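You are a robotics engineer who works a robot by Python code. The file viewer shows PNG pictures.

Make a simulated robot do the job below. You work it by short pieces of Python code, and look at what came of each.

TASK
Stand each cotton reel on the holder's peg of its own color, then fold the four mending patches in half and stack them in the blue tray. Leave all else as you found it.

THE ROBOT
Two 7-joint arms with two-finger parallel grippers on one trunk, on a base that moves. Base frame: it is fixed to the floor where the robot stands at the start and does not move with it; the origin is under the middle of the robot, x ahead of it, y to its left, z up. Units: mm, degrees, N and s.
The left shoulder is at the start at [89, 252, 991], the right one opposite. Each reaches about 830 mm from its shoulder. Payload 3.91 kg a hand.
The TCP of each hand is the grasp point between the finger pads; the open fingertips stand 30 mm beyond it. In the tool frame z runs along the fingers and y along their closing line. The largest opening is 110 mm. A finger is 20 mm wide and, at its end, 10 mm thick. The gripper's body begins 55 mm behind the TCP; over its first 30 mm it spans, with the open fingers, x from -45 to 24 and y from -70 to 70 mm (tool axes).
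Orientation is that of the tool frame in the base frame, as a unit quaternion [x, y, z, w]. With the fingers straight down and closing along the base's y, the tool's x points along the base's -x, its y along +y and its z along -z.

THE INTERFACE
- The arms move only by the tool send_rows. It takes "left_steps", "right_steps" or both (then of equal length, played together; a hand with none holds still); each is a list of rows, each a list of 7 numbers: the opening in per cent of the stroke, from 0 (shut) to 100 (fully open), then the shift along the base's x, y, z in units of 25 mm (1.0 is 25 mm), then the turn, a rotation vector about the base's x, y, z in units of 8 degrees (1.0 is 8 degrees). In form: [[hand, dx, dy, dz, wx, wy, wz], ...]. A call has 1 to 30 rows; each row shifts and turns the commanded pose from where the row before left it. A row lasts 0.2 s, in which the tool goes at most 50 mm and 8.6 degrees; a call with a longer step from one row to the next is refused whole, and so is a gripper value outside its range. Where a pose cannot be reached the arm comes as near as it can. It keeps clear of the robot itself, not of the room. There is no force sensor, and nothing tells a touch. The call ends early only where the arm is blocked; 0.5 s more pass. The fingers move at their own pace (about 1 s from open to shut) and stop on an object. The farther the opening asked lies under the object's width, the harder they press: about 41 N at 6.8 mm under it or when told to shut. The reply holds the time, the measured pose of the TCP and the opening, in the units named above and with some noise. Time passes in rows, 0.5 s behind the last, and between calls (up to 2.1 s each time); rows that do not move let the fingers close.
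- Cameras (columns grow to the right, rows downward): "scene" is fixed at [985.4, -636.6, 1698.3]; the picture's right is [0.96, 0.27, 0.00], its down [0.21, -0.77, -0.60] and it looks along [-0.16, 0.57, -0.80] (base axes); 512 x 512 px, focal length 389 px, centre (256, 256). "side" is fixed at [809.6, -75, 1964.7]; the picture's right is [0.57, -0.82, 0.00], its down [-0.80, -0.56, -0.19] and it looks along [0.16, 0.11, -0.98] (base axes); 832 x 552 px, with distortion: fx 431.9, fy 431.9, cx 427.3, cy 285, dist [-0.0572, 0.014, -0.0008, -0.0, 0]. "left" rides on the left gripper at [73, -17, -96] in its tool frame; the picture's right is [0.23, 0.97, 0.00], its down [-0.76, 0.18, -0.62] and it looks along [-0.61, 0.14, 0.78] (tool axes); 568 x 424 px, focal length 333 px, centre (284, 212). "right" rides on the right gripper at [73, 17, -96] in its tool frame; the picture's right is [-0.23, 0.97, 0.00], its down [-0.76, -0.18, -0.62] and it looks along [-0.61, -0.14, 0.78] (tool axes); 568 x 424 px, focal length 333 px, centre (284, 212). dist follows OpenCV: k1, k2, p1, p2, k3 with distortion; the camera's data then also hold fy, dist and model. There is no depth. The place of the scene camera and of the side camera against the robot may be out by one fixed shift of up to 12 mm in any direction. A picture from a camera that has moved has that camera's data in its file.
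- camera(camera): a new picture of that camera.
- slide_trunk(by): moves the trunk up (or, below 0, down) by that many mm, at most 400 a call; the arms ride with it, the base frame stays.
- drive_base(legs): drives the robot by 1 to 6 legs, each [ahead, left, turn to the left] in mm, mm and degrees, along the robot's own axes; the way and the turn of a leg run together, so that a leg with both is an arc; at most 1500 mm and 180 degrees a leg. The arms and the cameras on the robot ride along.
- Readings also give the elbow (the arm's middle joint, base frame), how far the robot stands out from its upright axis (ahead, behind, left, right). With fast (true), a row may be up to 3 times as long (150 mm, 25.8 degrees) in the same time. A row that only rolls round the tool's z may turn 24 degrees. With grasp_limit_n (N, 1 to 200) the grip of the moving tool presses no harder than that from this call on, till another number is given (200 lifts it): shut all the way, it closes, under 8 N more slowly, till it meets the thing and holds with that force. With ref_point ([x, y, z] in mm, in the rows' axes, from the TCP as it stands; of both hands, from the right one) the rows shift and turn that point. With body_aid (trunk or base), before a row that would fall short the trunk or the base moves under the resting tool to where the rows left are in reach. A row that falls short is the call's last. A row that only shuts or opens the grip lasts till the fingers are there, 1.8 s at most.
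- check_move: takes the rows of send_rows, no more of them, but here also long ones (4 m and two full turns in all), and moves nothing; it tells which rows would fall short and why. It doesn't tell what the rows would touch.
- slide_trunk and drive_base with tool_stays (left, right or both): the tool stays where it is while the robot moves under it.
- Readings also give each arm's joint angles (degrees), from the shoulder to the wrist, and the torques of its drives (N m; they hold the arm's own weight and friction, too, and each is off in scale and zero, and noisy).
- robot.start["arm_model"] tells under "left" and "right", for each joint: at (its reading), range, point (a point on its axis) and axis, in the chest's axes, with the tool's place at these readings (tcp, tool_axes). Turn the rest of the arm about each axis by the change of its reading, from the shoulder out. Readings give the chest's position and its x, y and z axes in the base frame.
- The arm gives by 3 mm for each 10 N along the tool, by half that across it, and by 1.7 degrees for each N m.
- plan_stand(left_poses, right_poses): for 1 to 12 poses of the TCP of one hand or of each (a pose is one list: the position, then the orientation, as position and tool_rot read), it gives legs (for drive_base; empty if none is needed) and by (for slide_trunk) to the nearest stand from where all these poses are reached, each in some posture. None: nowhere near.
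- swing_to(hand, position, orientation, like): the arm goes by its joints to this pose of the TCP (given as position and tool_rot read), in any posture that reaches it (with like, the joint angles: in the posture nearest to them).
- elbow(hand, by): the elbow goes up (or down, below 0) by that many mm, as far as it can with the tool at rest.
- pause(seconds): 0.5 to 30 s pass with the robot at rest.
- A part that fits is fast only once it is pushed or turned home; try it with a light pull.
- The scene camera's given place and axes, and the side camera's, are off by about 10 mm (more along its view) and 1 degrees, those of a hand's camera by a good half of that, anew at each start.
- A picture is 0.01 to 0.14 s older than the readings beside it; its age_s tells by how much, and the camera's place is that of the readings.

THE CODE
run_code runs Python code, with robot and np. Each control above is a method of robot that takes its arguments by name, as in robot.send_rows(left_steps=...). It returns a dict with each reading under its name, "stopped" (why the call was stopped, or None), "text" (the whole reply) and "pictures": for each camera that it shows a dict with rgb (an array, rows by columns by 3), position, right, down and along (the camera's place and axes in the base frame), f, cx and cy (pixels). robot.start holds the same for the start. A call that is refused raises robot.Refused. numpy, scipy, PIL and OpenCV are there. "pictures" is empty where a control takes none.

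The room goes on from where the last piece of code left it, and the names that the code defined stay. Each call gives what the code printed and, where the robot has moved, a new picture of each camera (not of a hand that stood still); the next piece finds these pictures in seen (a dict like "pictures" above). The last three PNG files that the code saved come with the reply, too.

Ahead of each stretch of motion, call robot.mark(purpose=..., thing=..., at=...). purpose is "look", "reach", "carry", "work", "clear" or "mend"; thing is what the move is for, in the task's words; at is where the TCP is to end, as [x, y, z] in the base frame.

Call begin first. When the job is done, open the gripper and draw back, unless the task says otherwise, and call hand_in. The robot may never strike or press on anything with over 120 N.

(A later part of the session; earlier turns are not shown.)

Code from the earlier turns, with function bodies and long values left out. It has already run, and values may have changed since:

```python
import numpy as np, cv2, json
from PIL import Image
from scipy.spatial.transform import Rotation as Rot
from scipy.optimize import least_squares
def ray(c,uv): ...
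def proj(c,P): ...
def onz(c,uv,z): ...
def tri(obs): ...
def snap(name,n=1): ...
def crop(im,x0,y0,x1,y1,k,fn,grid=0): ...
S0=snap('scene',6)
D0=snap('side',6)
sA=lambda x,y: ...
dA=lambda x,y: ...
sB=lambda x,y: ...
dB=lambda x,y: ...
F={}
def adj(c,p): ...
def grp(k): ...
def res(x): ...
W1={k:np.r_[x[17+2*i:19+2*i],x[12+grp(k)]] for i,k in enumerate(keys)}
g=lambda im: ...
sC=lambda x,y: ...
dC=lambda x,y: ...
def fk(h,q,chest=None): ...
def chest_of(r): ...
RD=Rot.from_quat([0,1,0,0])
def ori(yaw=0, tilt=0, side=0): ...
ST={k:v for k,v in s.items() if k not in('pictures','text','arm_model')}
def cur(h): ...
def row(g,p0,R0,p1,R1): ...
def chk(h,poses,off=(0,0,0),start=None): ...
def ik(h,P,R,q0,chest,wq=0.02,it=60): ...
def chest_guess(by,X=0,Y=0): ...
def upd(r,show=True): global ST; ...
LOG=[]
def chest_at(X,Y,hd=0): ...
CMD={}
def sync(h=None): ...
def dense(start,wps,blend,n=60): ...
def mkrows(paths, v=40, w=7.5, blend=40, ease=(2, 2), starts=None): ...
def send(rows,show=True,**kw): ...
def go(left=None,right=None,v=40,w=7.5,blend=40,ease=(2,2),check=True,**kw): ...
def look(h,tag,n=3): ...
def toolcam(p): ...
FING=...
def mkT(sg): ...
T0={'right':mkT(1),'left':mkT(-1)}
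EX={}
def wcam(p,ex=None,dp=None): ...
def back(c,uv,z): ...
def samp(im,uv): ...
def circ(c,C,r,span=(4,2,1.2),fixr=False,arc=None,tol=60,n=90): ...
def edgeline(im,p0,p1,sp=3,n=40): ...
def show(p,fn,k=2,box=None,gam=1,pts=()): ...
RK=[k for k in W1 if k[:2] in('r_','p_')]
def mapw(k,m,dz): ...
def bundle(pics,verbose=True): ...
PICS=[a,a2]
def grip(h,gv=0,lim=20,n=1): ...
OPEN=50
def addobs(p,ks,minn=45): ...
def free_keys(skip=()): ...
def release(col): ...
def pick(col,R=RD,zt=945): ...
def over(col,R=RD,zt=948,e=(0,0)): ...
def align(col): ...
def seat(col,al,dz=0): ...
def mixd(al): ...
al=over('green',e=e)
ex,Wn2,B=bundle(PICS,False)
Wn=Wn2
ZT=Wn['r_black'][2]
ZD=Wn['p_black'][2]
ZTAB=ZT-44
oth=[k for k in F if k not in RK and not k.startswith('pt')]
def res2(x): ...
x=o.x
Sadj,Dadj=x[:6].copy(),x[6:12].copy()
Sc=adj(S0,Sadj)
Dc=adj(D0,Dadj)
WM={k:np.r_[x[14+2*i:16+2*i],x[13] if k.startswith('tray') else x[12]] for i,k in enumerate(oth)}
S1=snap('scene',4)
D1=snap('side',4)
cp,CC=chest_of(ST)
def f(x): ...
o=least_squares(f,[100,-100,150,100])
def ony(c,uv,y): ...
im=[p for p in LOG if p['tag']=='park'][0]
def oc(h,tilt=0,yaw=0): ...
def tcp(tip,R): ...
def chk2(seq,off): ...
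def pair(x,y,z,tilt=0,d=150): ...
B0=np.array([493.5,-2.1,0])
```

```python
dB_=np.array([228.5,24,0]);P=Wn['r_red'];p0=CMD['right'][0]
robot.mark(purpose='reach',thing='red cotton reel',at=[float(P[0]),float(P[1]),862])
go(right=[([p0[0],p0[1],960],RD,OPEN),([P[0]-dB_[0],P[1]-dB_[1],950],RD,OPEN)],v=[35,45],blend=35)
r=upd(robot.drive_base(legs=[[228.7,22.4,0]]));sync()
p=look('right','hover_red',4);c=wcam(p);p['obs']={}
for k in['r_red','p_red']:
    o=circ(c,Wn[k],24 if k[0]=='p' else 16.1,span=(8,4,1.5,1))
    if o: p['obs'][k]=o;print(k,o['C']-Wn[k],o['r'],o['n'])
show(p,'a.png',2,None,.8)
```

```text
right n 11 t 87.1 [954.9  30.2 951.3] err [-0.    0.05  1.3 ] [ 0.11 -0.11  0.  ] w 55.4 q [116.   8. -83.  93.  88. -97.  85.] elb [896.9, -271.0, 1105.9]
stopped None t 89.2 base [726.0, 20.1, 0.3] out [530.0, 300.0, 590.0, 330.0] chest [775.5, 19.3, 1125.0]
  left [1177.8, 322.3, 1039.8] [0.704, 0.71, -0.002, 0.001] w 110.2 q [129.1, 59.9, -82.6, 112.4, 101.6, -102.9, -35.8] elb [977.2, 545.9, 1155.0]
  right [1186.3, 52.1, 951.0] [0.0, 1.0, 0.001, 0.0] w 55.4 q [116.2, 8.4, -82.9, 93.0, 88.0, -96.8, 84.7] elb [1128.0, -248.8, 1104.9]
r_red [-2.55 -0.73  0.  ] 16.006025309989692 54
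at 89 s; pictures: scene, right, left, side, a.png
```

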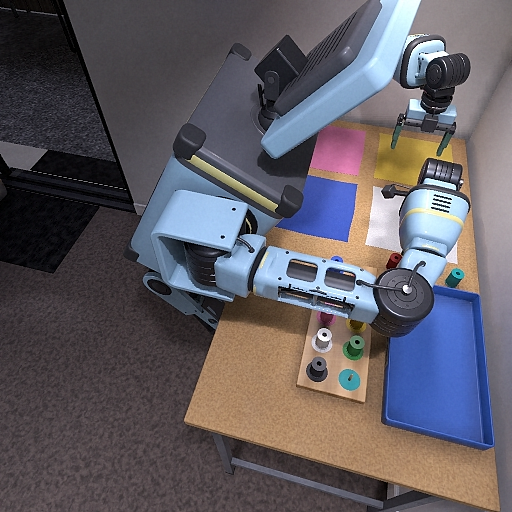

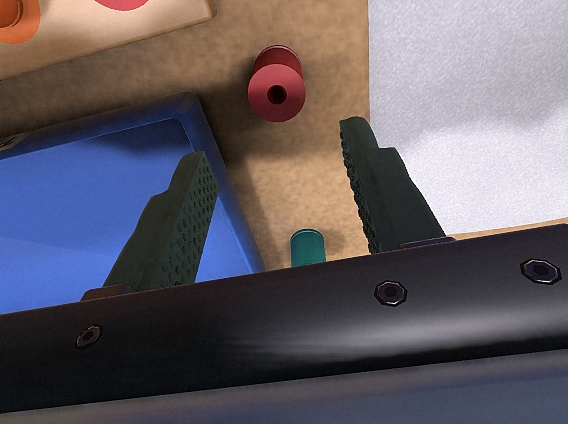

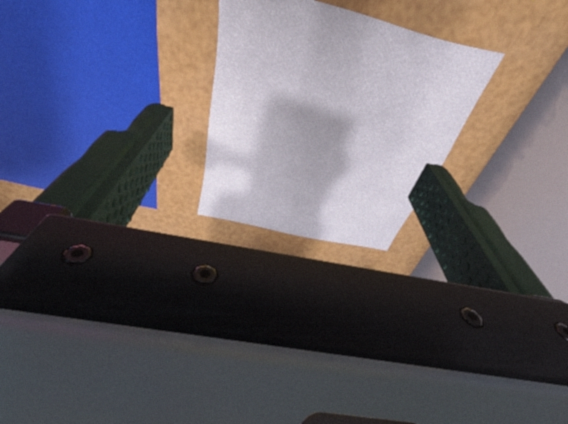

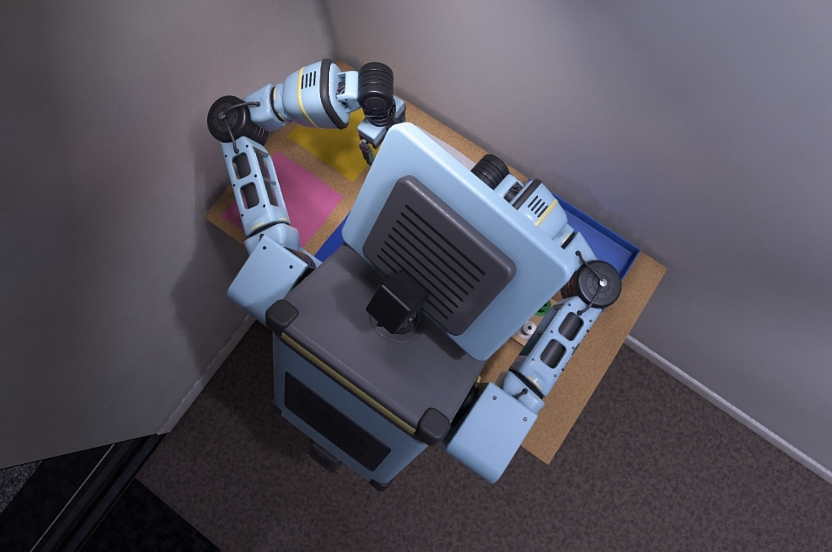

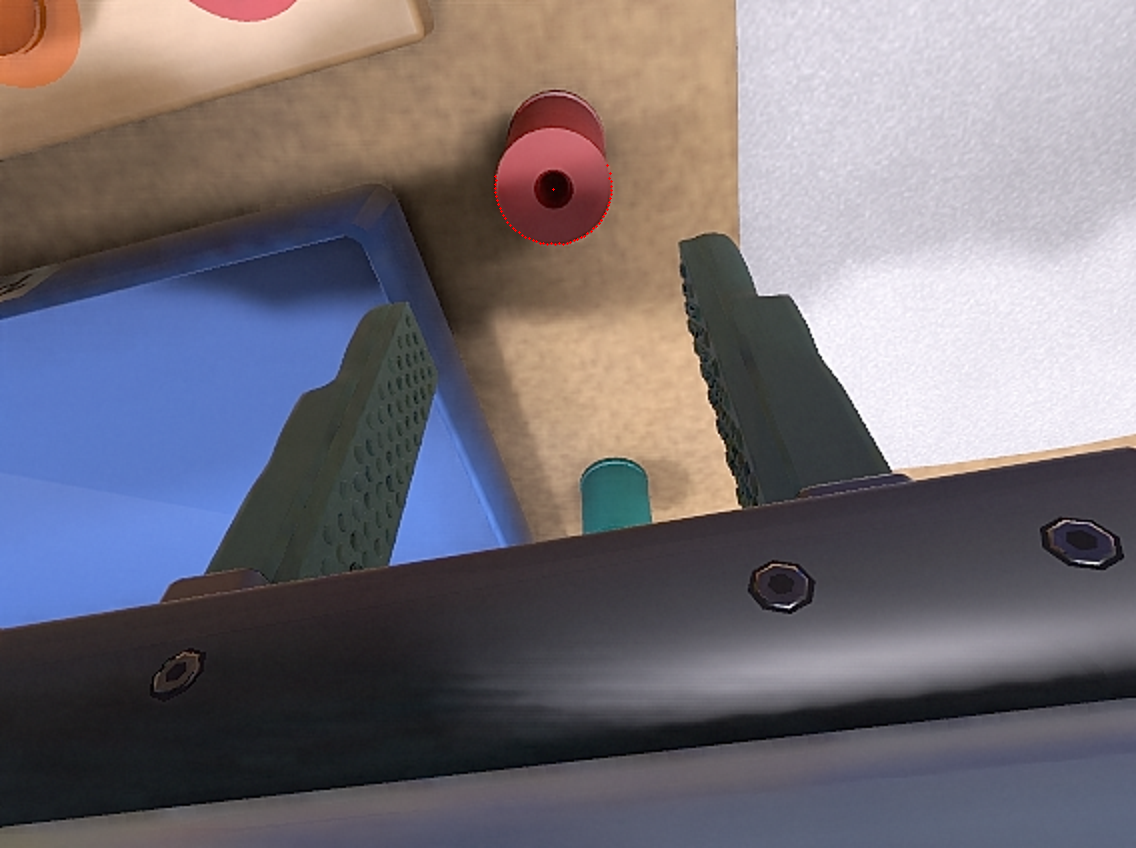

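```python
WnA={k:v.copy() for k,v in Wn.items()};DR=np.array([-2.5,-.7,0]);Wn={k:v+DR for k,v in WnA.items()}
o=circ(c,Wn['r_teal']-[0,0,44],16.1,span=(5,2,1.2),arc=(110,230),tol=300,fixr=True,n=50);print('teal base',o['C']-Wn['r_teal'],o['n'])
pl=look('left','park2',4)
def down_pick(col,gopen=OPEN,dz=0):
    P=Wn['r_'+col];zg=ZT+1.5+dz;R=CMD['right'][1]
    go(right=[([P[0],P[1],zg+45],RD,gopen),([P[0],P[1],zg],RD,gopen)],v=28,blend=15)
    p=look('right','pre_'+col,2);o=circ(wcam(p),P,16.1,span=(5,2,1),tol=200);e=o['C']-p['P'];print('reel off',e,round(o['r'],2),o['n'])
    if np.abs(e[:2]).max()>4 or abs(o['r']-16.1)>.6: show(p,'a.png',2,None,.7,o['E']);raise RuntimeError('off')
    grip('right');assert 29<ST['right_gripper_width']<34
    return e
e=down_pick('red');al=over('red',e=e)
```

```text
teal base [  0.04   0.06 -44.  ] 46
right n 6 t 90.8 [1181.2   53.3  861.8] err [ 0.3  -0.15 -0.3 ] [0.23 0.   0.  ] w 55.4 q [108.   9. -88.  93.  80. -90.  85.] elb [1123.0, -250.0, 1054.1]
reel off [-0.51 -0.02 -1.2 ] 15.98 84
right n 1 t 92.2 [1181.2   53.4  861.7] err [ 0.3  -0.05 -0.4 ] [0.23 0.   0.  ] w 30.9 q [108.   9. -88.  93.  80. -90.  85.] elb [1123.0, -250.0, 1054.1]
right n 7 t 94.1 [1103.6  -13.4  944.7] err [-0.05 -0.44 -0.3 ] [0.23 0.   0.  ] w 30.6 q [114.  21. -82. 119.  89. -97.  98.] elb [1117.2, -319.9, 1094.9]
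peg [1102.94  -13.24  835.36] 24.06 49 top [-0.21 -0.49 -1.5 ] 16.06 72 bot-top [  0.4    0.06 -43.5 ] 38 d [-0.45  0.65]
{'p_red': ([-0.2, -0.3], np.float64(24.06))}
at 94 s; pictures: scene, right, side, a.png
```

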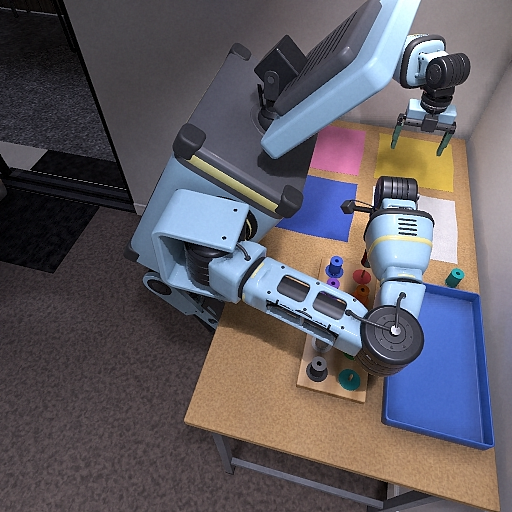

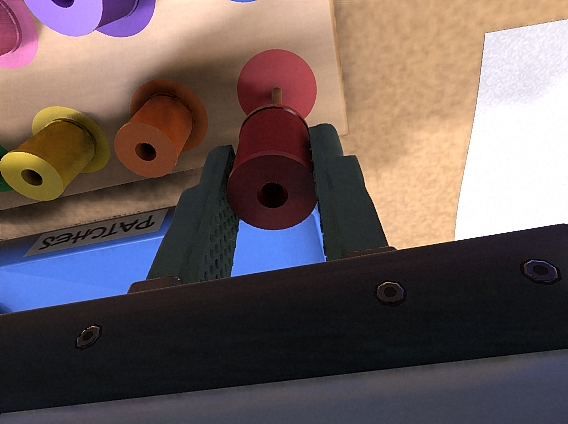

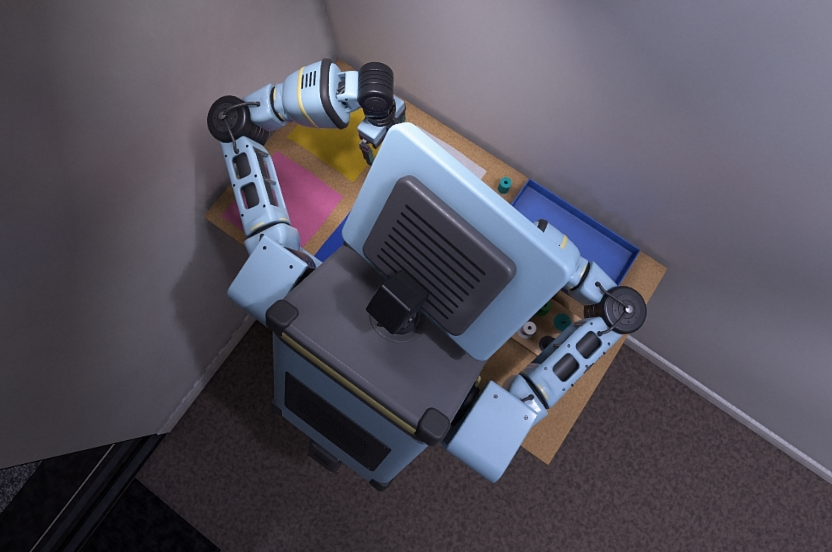

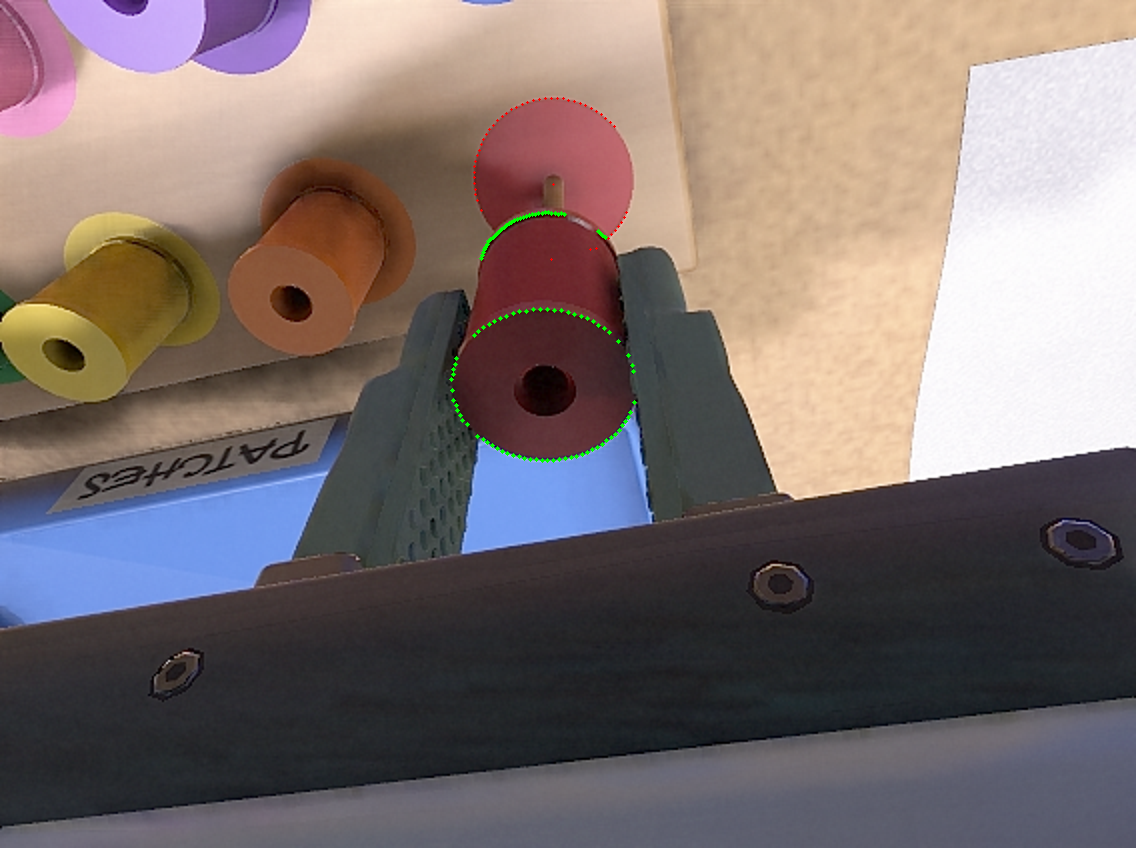

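```python
getp=lambda t:[p for p in LOG if p['tag']==t][-1]
co,cy_,cg,cr=[wcam(getp(t)) for t in('over_orange','over_yellow','over_green','hover_red')]
h2=lambda x,y:(x/2,y/2)
print('rim nl',tri([(co,h2(833,378)),(cy_,h2(1060,335))]),'rim nr',tri([(cy_,h2(103,514)),(cg,h2(260,487))]))
print('bottom nl',tri([(co,h2(795,321)),(cy_,h2(992,280))]),back(cy_,h2(992,280),816.5),back(cy_,h2(152,448),816.5))
for z in(852,856,860):print(z,back(cr,[h2(400,200),h2(460,355),h2(528,540),h2(350,236),h2(385,290),h2(0,320),h2(0,265)],z).round(1).tolist())
ct=adj(T0['right'],EX['right'])
for uv in[(686,241),(718,233),(742,250),(765,293),(797,293),(822,355),(900,470)]:
    o_,d=ray(ct,h2(*uv));Pp=o_+d*(9.5-o_[0])/d[0];print(uv,Pp-[0,28.9,0])
crop(g(getp('over_yellow')['rgb']),440,120,560,240,7,'a.png');crop(g(getp('over_orange')['rgb']),350,140,450,260,7,'b.png')
```

```text
rim nl (array([1184.9 ,   -3.34,  851.25]), np.float64(0.17494958473827069)) rim nr (array([1188.67, -361.09,  851.54]), np.float64(0.24455294054212753))
bottom nl (array([1184.53,   -5.55,  811.57]), np.float64(0.07193383627562382)) [[1181.35   -8.34  816.5 ]] [[1184.25 -355.35  816.5 ]]
852 [[1176.4, 8.3, 852.0], [1230.8, 8.1, 852.0], [1325.3, 6.4, 852.0], [1183.2, -10.5, 852.0], [1202.3, -7.2, 852.0], [1183.6, -133.7, 852.0], [1167.1, -119.5, 852.0]]
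856 [[1175.3, 9.6, 856.0], [1228.5, 9.4, 856.0], [1321.1, 7.7, 856.0], [1181.9, -8.8, 856.0], [1200.6, -5.6, 856.0], [1182.3, -129.4, 856.0], [1166.2, -115.6, 856.0]]
860 [[1174.1, 10.9, 860.0], [1226.2, 10.7, 860.0], [1316.9, 9.0, 860.0], [1180.6, -7.1, 860.0], [1198.9, -4.0, 860.0], [1181.0, -125.2, 860.0], [1165.2, -111.7, 860.0]]
(686, 241) [ 9.5   0.61 29.61]
(718, 233) [ 9.5   6.88 30.06]
(742, 250) [ 9.5   9.53 20.62]
(765, 293) [9.5  9.68 3.56]
(797, 293) [ 9.5  14.2   1.52]
(822, 355) [  9.5   12.77 -16.34]
(900, 470) [  9.5   13.98 -40.23]
at 94 s; pictures: a.png, b.png
```

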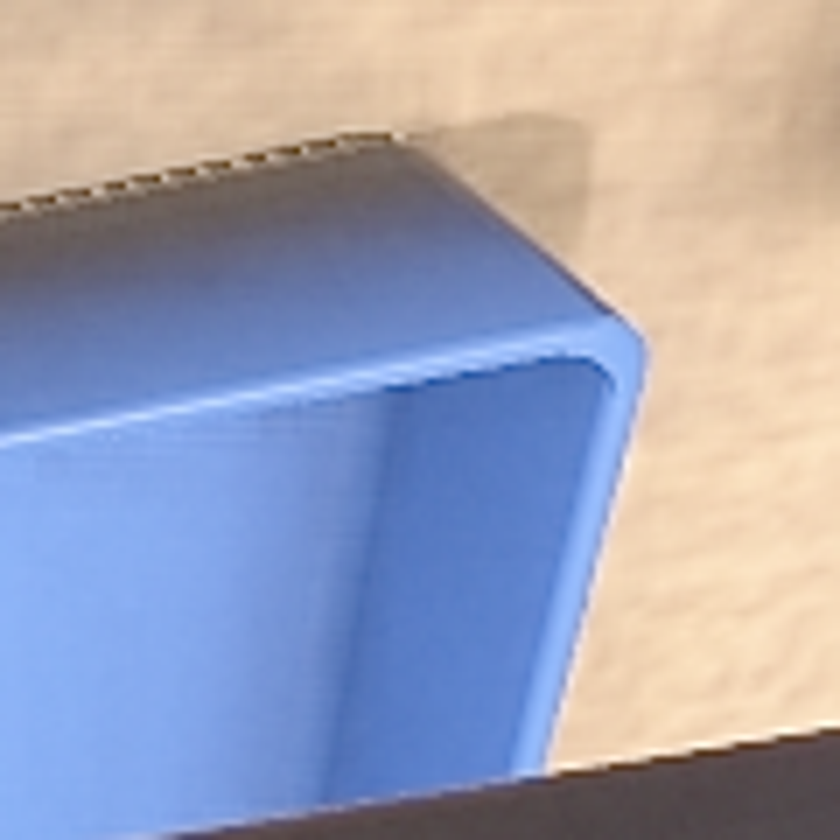

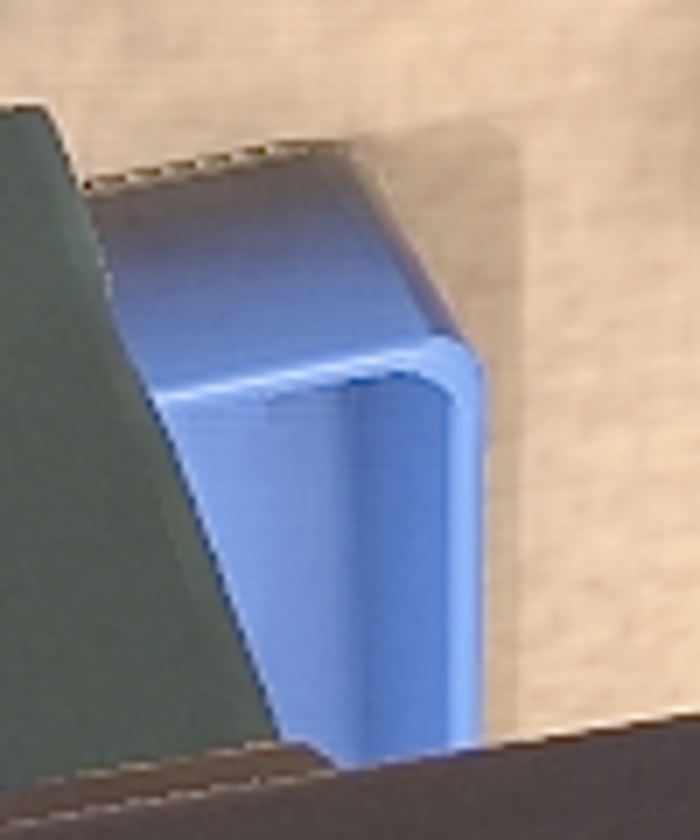

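```python
seat('red',mixd(al),0);release('red')
OPEN=45
e=pick('teal');al=over('teal',e=e)
```

```text
right n 6 t 95.5 [1102.5  -12.4  882.1] err [-0.47 -0.05  1.44] [0.34 0.   0.  ] w 30.6 q [108.  21. -88. 118.  81. -93.  97.] elb [1112.1, -321.0, 1058.0]
slip px 0.12 r 16.06
right n 12 t 99.1 [1335.    44.1  862. ] err [ 0.45  0.28 -0.1 ] [-0.11  0.    0.11] w 49.6 q [110.  -4. -86.  47.  80. -88.  52.] elb [1121.1, -176.9, 1068.9]
reel off [-0.59  0.61 -1.4 ] 15.69 86
right n 1 t 100.4 [1335.    44.2  861.9] err [ 0.45  0.38 -0.2 ] [-0.11 -0.11  0.11] w 30.3 q [110.  -4. -86.  47.  80. -88.  52.] elb [1121.1, -176.9, 1068.9]
right n 14 t 103.6 [1104.1 -292.7  944.6] err [-0.75  0.12 -0.4 ] [0.23 0.   0.11] w 30.3 q [110.  73. -77. 132.  92. -95.  59.] elb [923.1, -541.1, 1105.0]
peg [1104.89 -293.25  835.36] 24.0 58 top [-0.32  0.08 -1.5 ] 15.73 61 bot-top [ -0.08   0.27 -43.5 ] 28 d [ 1.11 -0.63]
{'p_teal': ([0.6, -0.4], np.float64(24.0))}
at 104 s; pictures: scene, right, side, b.png, a.png
```

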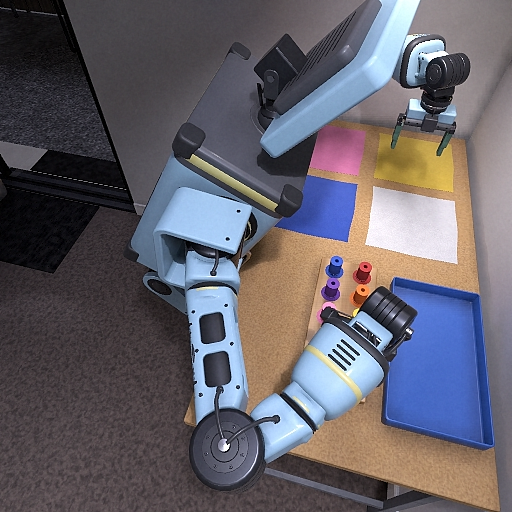

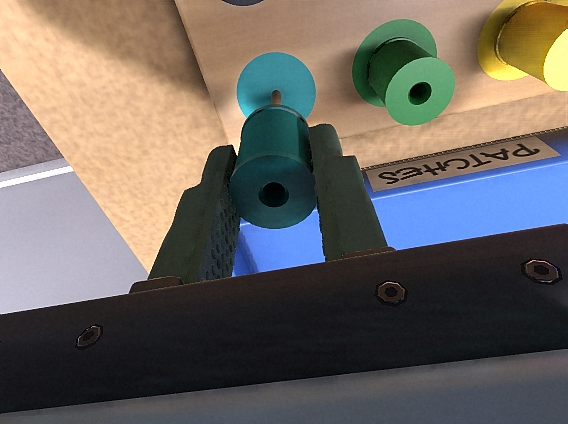

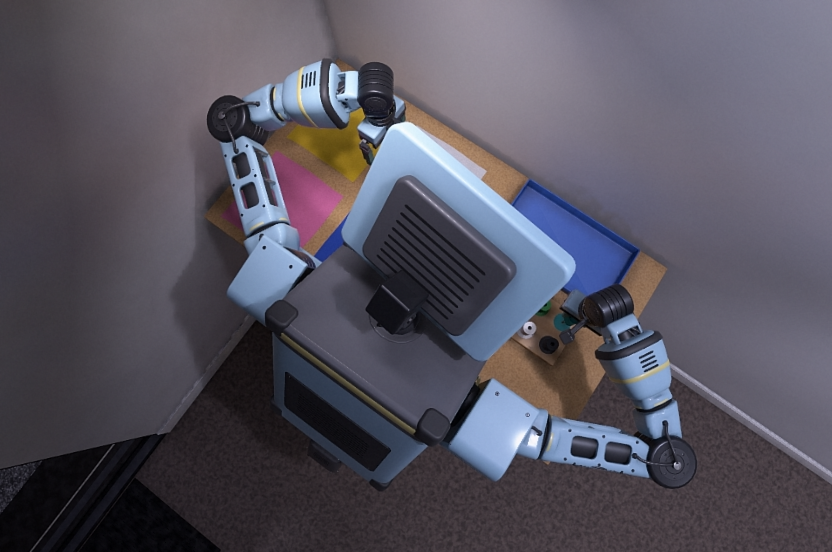

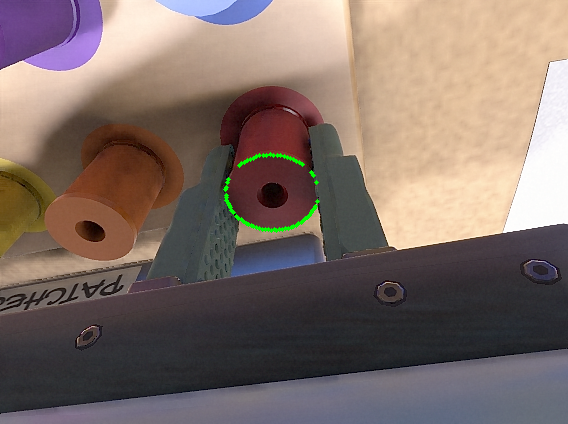

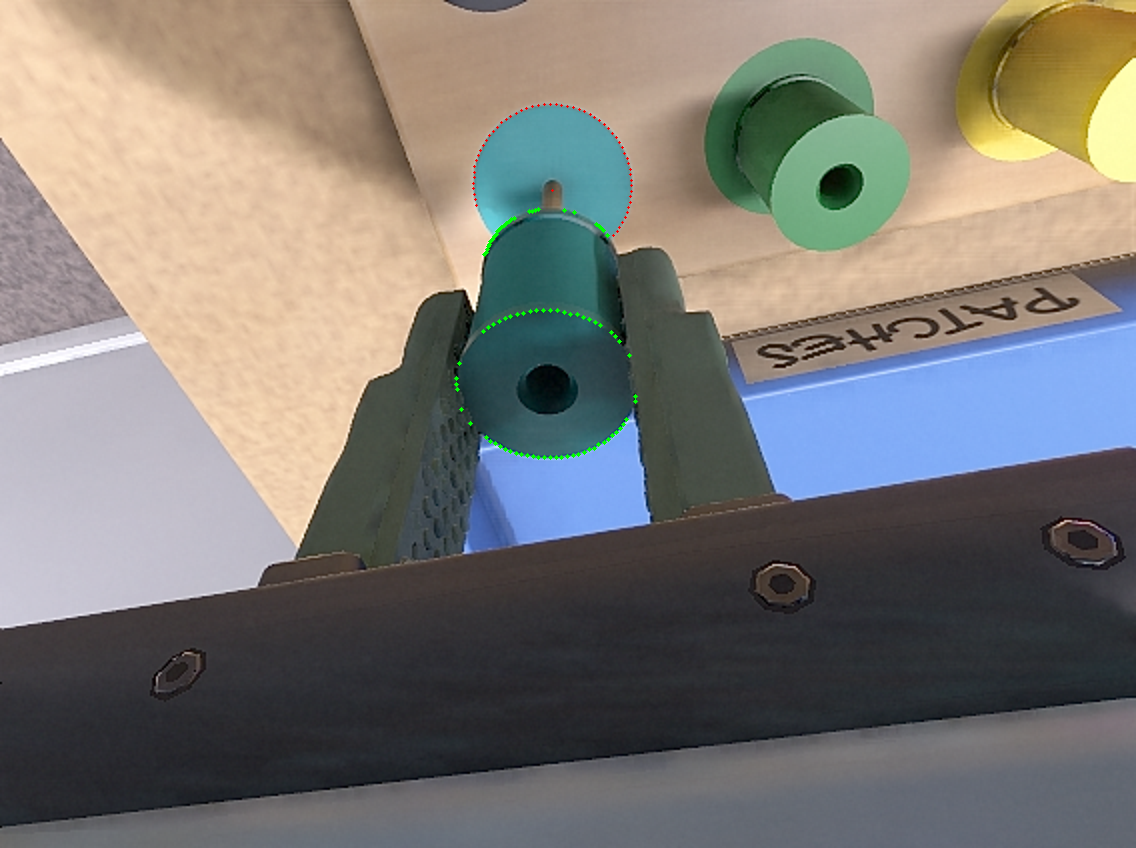

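```python
p=getp('over_teal');c=wcam(p)
for t in('over_teal','over_red','over_green','over_orange','over_blue'):
    q_=getp(t);c_=wcam(q_);o=circ(c_,q_['P']+[0,0,-1.5],16.1,span=(4,1.5,1),tol=200);o2=circ(c_,o['C'],5.3,span=(1.5,1),tol=200);print(t,round(o['r'],2),round(o2['r'],2),o2['C']-q_['P'])
top=circ(c,p['P']+[0,0,-3.2],16.1,span=(4,1.5,1),tol=200);al['d']=al['pg']['C'][:2]-top['C'][:2];print(al['d'],top['r'])
seat('teal',al,1.2);release('teal')
```

```text
over_teal 15.73 5.32 [-0.23  0.07 -1.5 ]
over_red 16.06 5.41 [-0.12 -0.41 -1.5 ]
over_green 15.89 5.37 [-0.93 -0.09 -1.5 ]
over_orange 16.17 5.46 [ 0.6  -0.39 -1.5 ]
over_blue 16.31 5.51 [ 1.58 -0.69 -1.5 ]
[-0.04 -0.3 ] 16.006953800116754
right n 6 t 105.0 [1104.5 -292.7  884.1] err [-0.31  0.42  2.24] [ 0.11 -0.23  0.11] w 30.3 q [102.  73. -81. 131.  82. -88.  59.] elb [919.8, -541.0, 1086.0]
slip px 0.22 r 15.76
Traceback (most recent call last):
  File "code36", line 6, in <module>
    seat('teal',al,1.2);release('teal')
    ~~~~^^^^^^^^^^^^^^^
  File "code22", line 45, in seat
    if sl>3.5 or abs(ST['right_position'][2]-z)>2: raise RuntimeError('not seated')
                                                   ^^^^^^^^^^^^^^^^^^^^^^^^^^^^^^^^
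RuntimeError: not seated
at 105 s; pictures: scene, right, side, b.png
```

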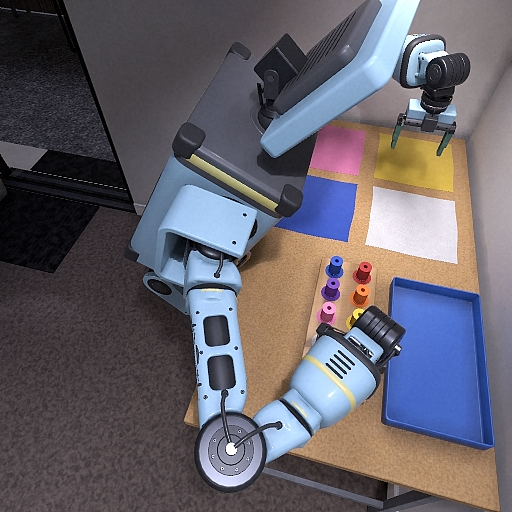

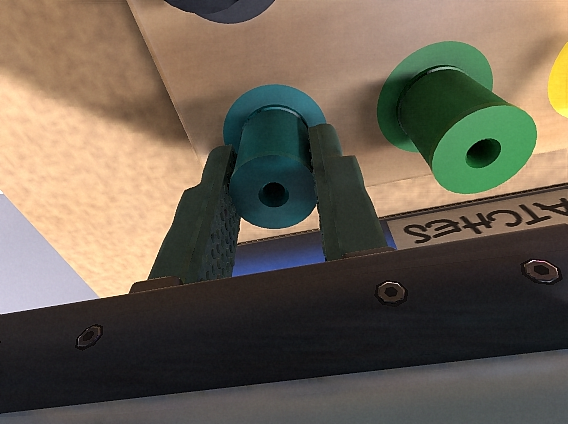

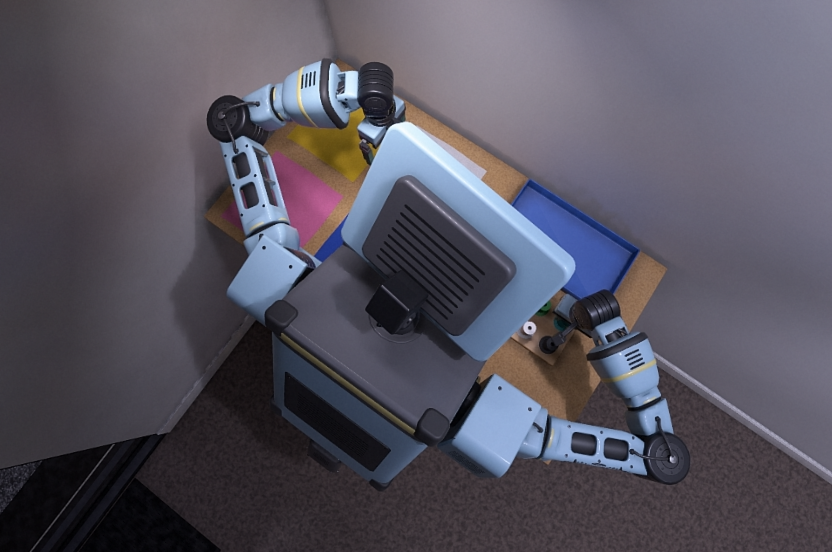

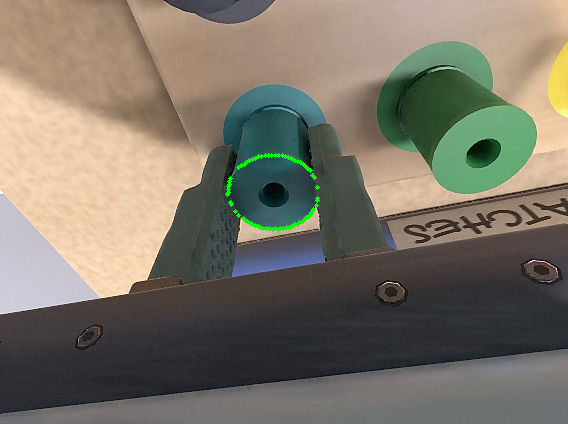

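```python
release('teal')
WMA={k:v.copy() for k,v in WM.items()};WM={k:v+DR for k,v in WMA.items()}
cw=np.mean([WM['whi_'+k] for k in('nl','nr','fl','fr')],0);print(cw)
D=160;G0=40
(Lp,Lr),(Rp,Rr)=pair(cw[0],cw[1],816.5+55,0,D)
robot.mark(purpose='reach',thing='white mending patch',at=[float(cw[0]),float(cw[1]-D/2),847])
p0=CMD['right'][0];l0,lr0=CMD['left']
go(left=[(l0,lr0,G0),([Lp[0],Lp[1]+10,985],Lr,G0),(Lp,Lr,G0)],right=[([p0[0],p0[1],975],RD,OPEN),([Rp[0],Rp[1]-25,965],Rr,G0),(Rp,Rr,G0)],v=[35,45,30],blend=[35,40])
pl=look('left','hover_white',4);pr=look('right','hover_white',4)
Image.fromarray(np.vstack([pl['rgb'],pr['rgb']])).resize((1136,1696),Image.BICUBIC).save('a.png')
```

```text
[1229.33  237.64  816.33]
left n 20 t 110.2 [1229.4  317.7  901.1] err [ 0.07  0.06 -0.4 ] [-0.24  0.08 -0.  ] w 44.2 q [115.  55. -89. 104.  88. -88. -41.] elb [1004.0, 529.1, 1102.1]
right n 20 t 110.2 [1229.3  157.8  901. ] err [-0.03  0.16 -0.5 ] [-0.08 -0.08 -0.  ] w 44.2 q [114. -13. -88.  60.  84. -91. -17.] elb [1111.0, -127.1, 1089.9]
at 110 s; pictures: scene, right, left, side, a.png
```

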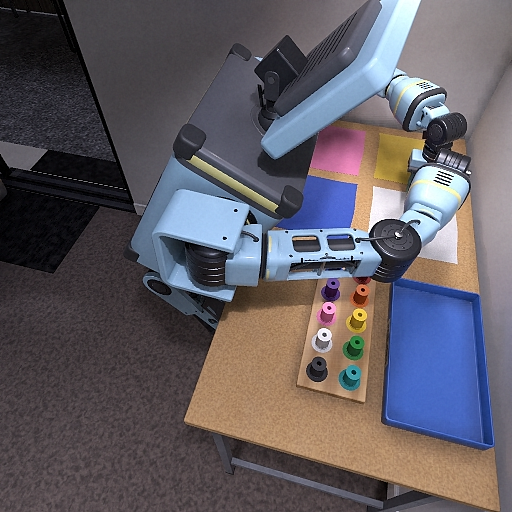

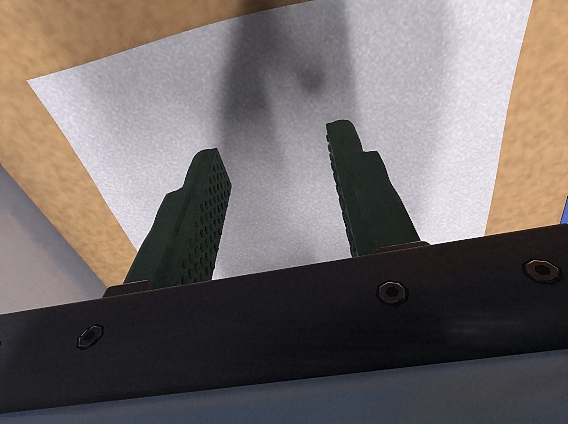

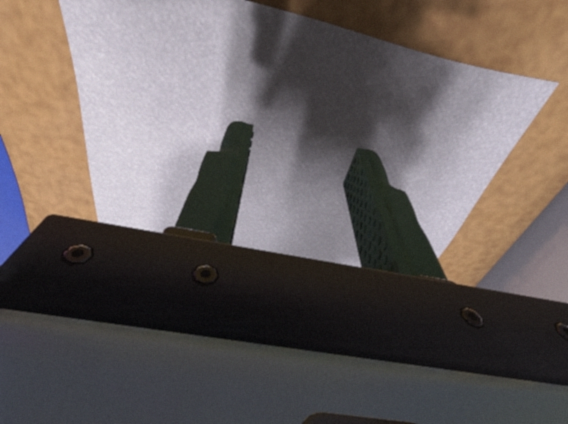

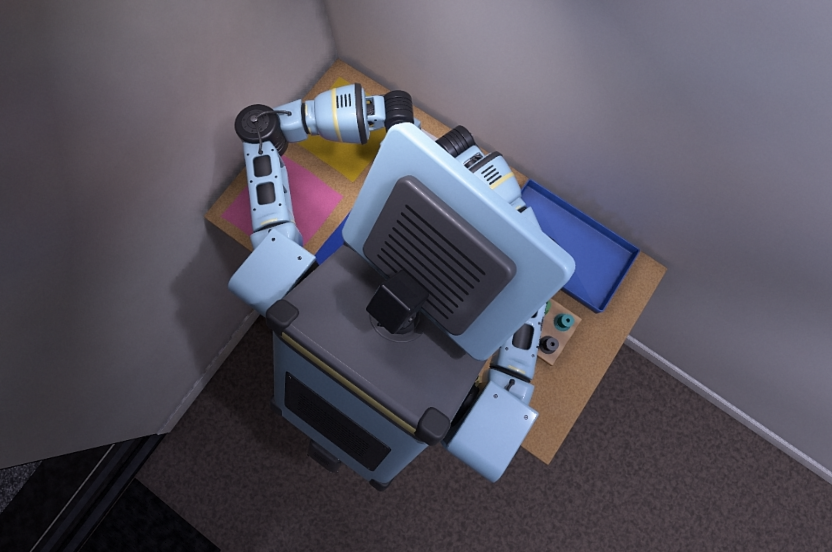

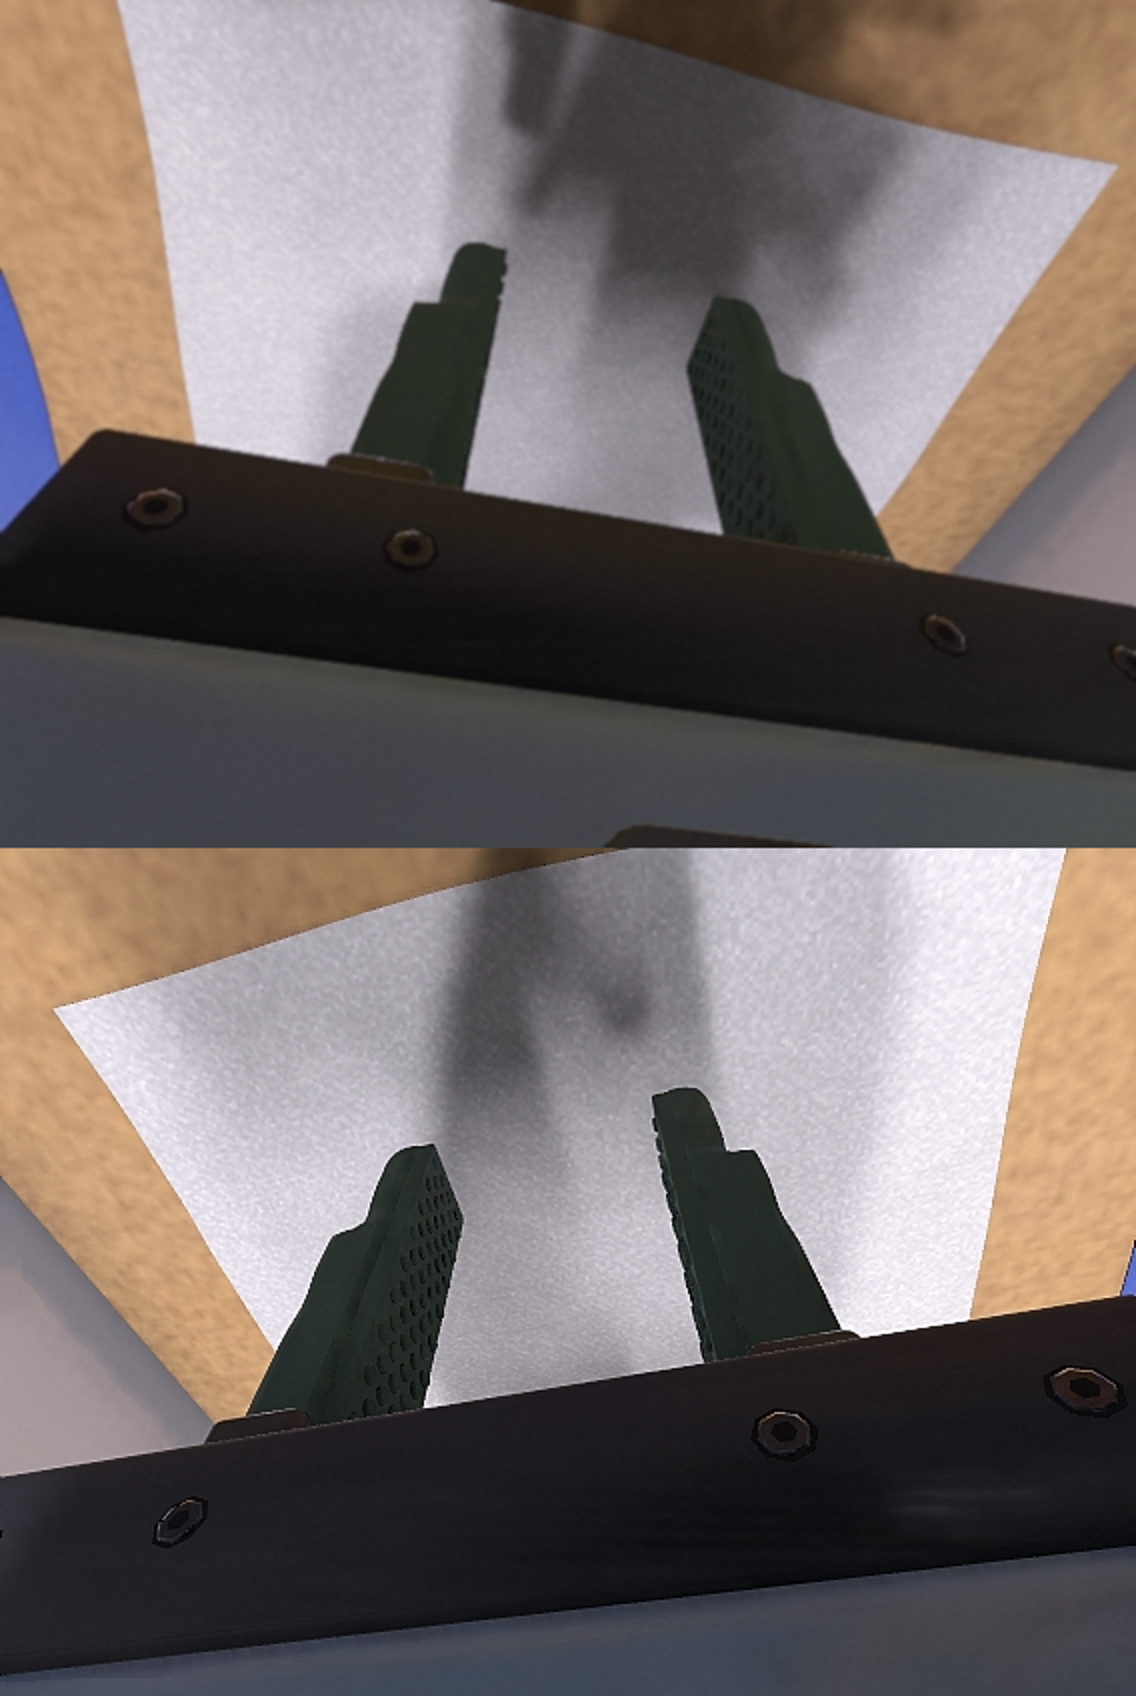

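```python
imL=getp('park')['rgb'];imL2=pl['rgb'];LNL=[]
for nm,ax,p0,p1,I in[('body',1,(140,229),(410,274),imL),('bodyblue',1,(20,312),(550,383),imL2),('f+y x-',2,(411,203),(445,274),imL),('f-y x-',2,(171,155),(133,217),imL),('f+y44 x-',2,(345,190),(360,261),imL2)]:
    q0,q1,e=edgeline(I,p0,p1,4);LNL.append((ax,q0,q1));print(nm,q0,q1,round(e,2))
FL=FING['left']+[((10,22.1,30),(357.5,148)),((-10,22.1,30),(343.7,184)),((10,-22.1,30),(252,124.5))]
def f(x):
    c=adj(T0['left'],x);r=[x[:3]/4,x[3:]/.6]
    for P,uv in FL:r.append((proj(c,[np.sign(P[0])*9.45,P[1],30])-uv)/.7)
    for ax,q0,q1 in LNL:
        nn=np.cross(ray(c,q0)[1],ray(c,q1)[1]);r.append([np.degrees(nn[ax]/np.linalg.norm(nn))/(.07 if ax==1 else .25)])
    return np.concatenate(r)
o=least_squares(f,EX['left'],loss='soft_l1');print(o.x,o.fun);EX['left']=o.x
def topview(c,box,z,k=2):
    x0,x1,y0,y1=box;X,Y=np.meshgrid(np.arange(x1,x0,-1/k)-.5/k,np.arange(y1,y0,-1/k)-.5/k,indexing='ij')
    P=np.stack([X,Y,X*0+z],-1);uv=proj(c,P);bad=((P-c['position'])@c['along'])<20;uv[bad]=-100
    return cv2.remap(c['rgb'],(uv[...,0]-.5).astype(np.float32),(uv[...,1]-.5).astype(np.float32),cv2.INTER_CUBIC)
def gridon(A,box,k,step=50):
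    A=A.copy();x0,x1,y0,y1=box
    for x in range(int(np.ceil(x0/step))*step,int(x1),step):
        v=int((x1-x)*k);cv2.line(A,(0,v),(12,v),(0,255,0),1);cv2.putText(A,str(x),(14,v+4),0,.4,(0,255,0),1)
    for y in range(int(np.ceil(y0/step))*step,int(y1),step):
        u=int((y1-y)*k);cv2.line(A,(u,0),(u,12),(0,255,0),1);cv2.putText(A,str(y),(u-14,24),0,.4,(0,255,0),1)
    return A
def edgeat(c,P,d,sp=15,z=817):
    P=np.array([P[0],P[1],z],float);d=np.array([d[0],d[1],0.]);n=np.array([-d[1],d[0],0]);rr=np.linspace(-sp,sp,int(sp*8)+1)
    uv=proj(c,P+rr[:,None,None]*d+np.linspace(-3,3,5)[None,:,None]*n);col=samp(c['rgb'],uv).mean(1)
    gr=np.linalg.norm(col[6:]-col[:-6],axis=1);i=gr.argmax();wg=np.clip(gr-.6*gr.max(),0,None)*(np.abs(np.arange(len(gr))-i)<12)
    return (P+d*(wg*rr[3:-3]).sum()/wg.sum())[:2]
for p,ys in((pl,(355,317,280,240)),(pr,(120,157,195,235)),(getp('park2'),(317,240,157))):
    c=wcam(p)
    for y in ys:
        a_=edgeat(c,(1105,y),(1,0))[0];b_=edgeat(c,(1354,y),(1,0))[0];print(p['h'],p['tag'],y,round(a_,1),round(b_,1),'mid',round((a_+b_)/2,1),'w',round(b_-a_,1))
print(edgeat(wcam(pl),(1260,361),(0,1)),edgeat(wcam(pr),(1260,114),(0,1)),edgeat(wcam(getp('park2')),(1260,114),(0,1)))
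box=(1050,1420,60,420)
Image.fromarray(np.hstack([gridon(topview(wcam(p),box,817),box,2) for p in(pl,pr)])).save('a.png')
```

```text
body [139.92 229.48] [409.65 276.1 ] 0.1
bodyblue [ 20.13 311.04] [549.92 383.61] 0.08
f+y x- [410.85 203.07] [444.35 274.31] 0.04
f-y x- [169.56 154.12] [132.3  216.57] 0.1
f+y44 x- [344.41 190.13] [360.22 260.95] 0.05
[-4.5  -4.1  -3.67  1.    0.05  0.39] [-1.13 -1.03 -0.92  1.67  0.09  0.65 -0.35  0.14 -0.28 -1.29 -0.25  0.01  0.77  0.5  -0.1  -0.25 -1.13 -0.38  5.45  1.41 -0.13  0.02  0.15  0.3  -0.27]
left hover_white 355 1107.5 1359.9 mid 1233.7 w 252.4
left hover_white 317 1107.1 1360.6 mid 1233.8 w 253.6
left hover_white 280 1107.2 1362.5 mid 1234.9 w 255.3
left hover_white 240 1106.6 1364.8 mid 1235.7 w 258.2
right hover_white 120 1107.3 1352.3 mid 1229.8 w 245.0
right hover_white 157 1105.6 1352.8 mid 1229.2 w 247.2
right hover_white 195 1106.5 1355.2 mid 1230.9 w 248.7
right hover_white 235 1106.0 1357.0 mid 1231.5 w 251.0
left park2 317 1107.7 1359.0 mid 1233.3 w 251.2
left park2 240 1107.4 1345.6 mid 1226.5 w 238.1
left park2 157 1107.5 1359.8 mid 1233.6 w 252.3
[1260.    361.05] [1260.    111.07] [1260.    105.39]
at 110 s; pictures: a.png
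```

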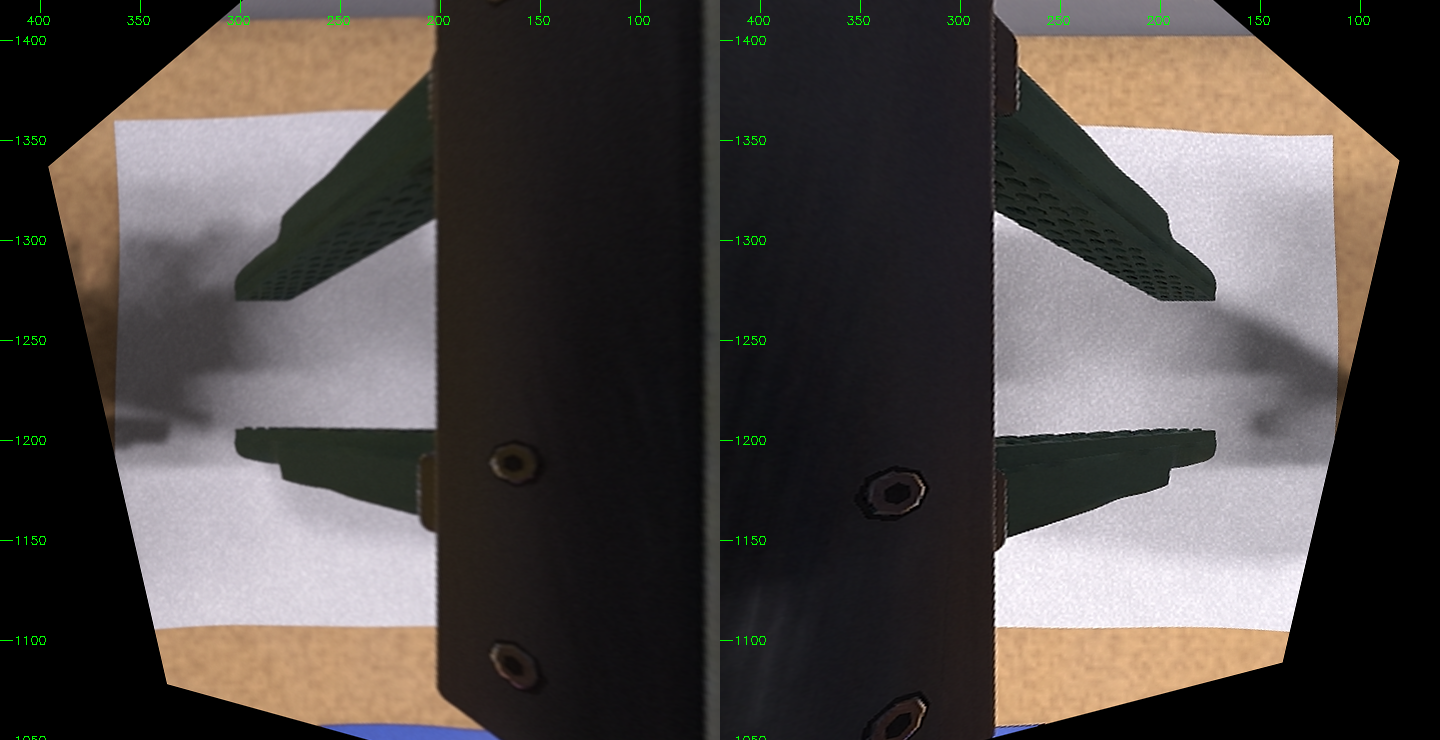

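```python
RL,RR=oc('left'),oc('right')
go(left=[([1233.5,317,858],RL,G0),([1233.5,317,848],RL,G0)],right=[([1230,157.5,855],RR,G0),([1230,157.5,844.5],RR,G0)],v=[22,6],blend=0,ease=(1,1))
print(ST['left_joint torques'],ST['right_joint torques'])
```

```text
left n 5 t 111.6 [1233.4  317.5  853.7] err [-0.1  0.5  5.7] [-0.08 -0.08  0.08] w 43.9 q [111.  54. -92. 102.  84. -83. -42.] elb [1008.0, 524.2, 1085.2]
right n 5 t 111.6 [1229.4  157.7  848.2] err [-0.6  0.2  3.7] [0.   0.16 0.  ] w 44.2 q [108. -14. -90.  57.  81. -87. -19.] elb [1105.1, -123.0, 1061.0]
[10.11, 0.52, 6.67, 0.26, -0.36, 0.52, 0.21] [15.32, -1.36, 3.77, -0.22, -0.02, 0.25, -0.08]
at 112 s; pictures: scene, right, left, side
```

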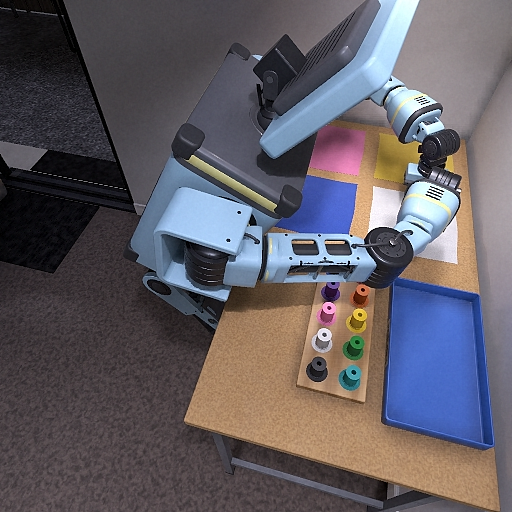

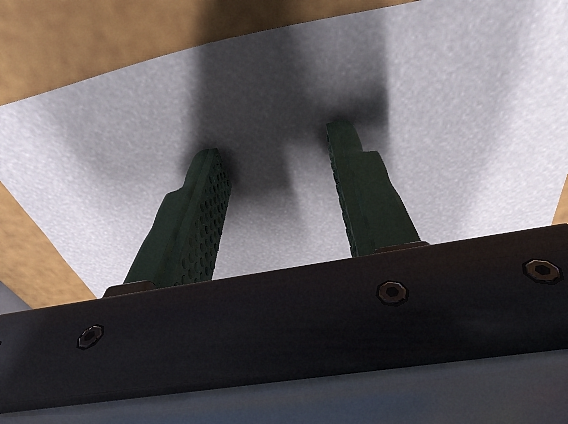

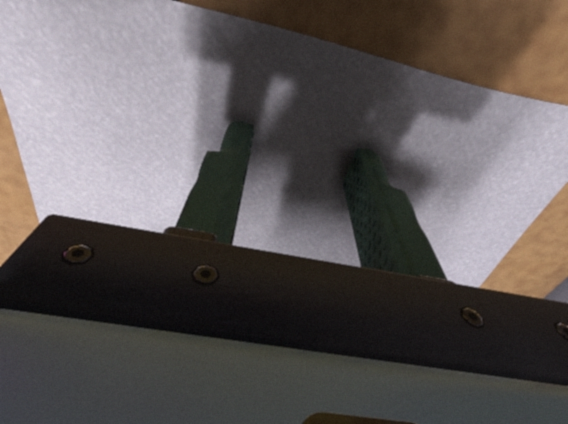

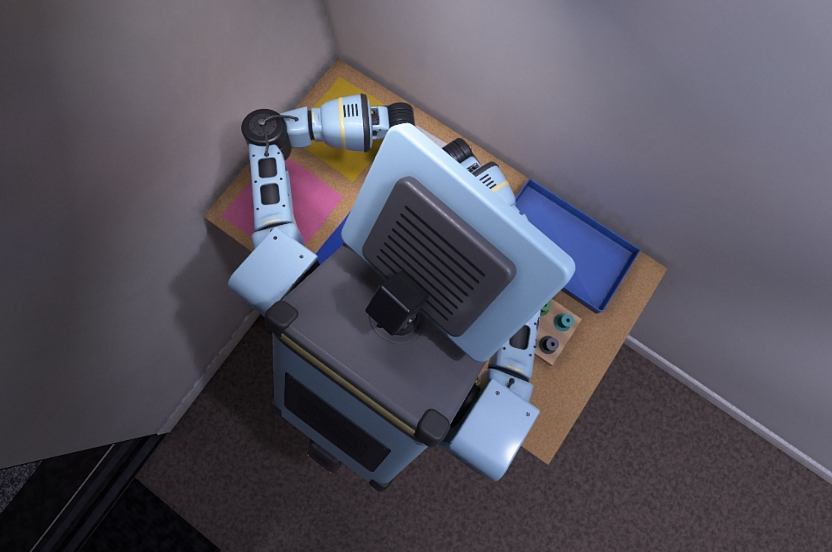

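```python
robot.mark(purpose='work',thing='white mending patch',at=[1230,157.5,848])
def closerows(g0,dz=0,step=4):
    rows=[[g0,0,0,dz/25,0,0,0]] if dz is not None else []
    return rows+[[max(float(x),0),0,0,0,0,0,0] for x in np.arange(g0-step,-step+.01,-step)]
send({'left':closerows(G0,4.0),'right':closerows(G0,2.0)},grasp_limit_n=20)
print(ST['left_joint torques'],ST['right_joint torques'])
pl=look('left','pinch_white',2);pr=look('right','pinch_white',2)
Image.fromarray(g(np.vstack([pl['rgb'][:300],pr['rgb'][:300]]))).resize((1136,1200),Image.BICUBIC).save('a.png')
```

```text
left n 11 t 116.2 [1233.9  317.   853.8] err [0.4 0.  1.8] [-0.16 -0.32 -0.08] w 2.0 q [111.  54. -92. 102.  84. -82. -42.] elb [1007.1, 524.1, 1085.0]
right n 11 t 116.2 [1229.6  158.2  848.3] err [-0.4  0.7  1.8] [ 0.08 -0.08  0.16] w 2.0 q [108. -14. -90.  58.  80. -87. -18.] elb [1106.2, -123.0, 1060.0]
[14.95, 1.52, 8.88, -0.12, -0.27, -0.26, 0.19] [17.15, -1.49, 4.81, 0.11, -0.15, 0.29, -0.07]
at 116 s; pictures: scene, right, left, side, a.png
```

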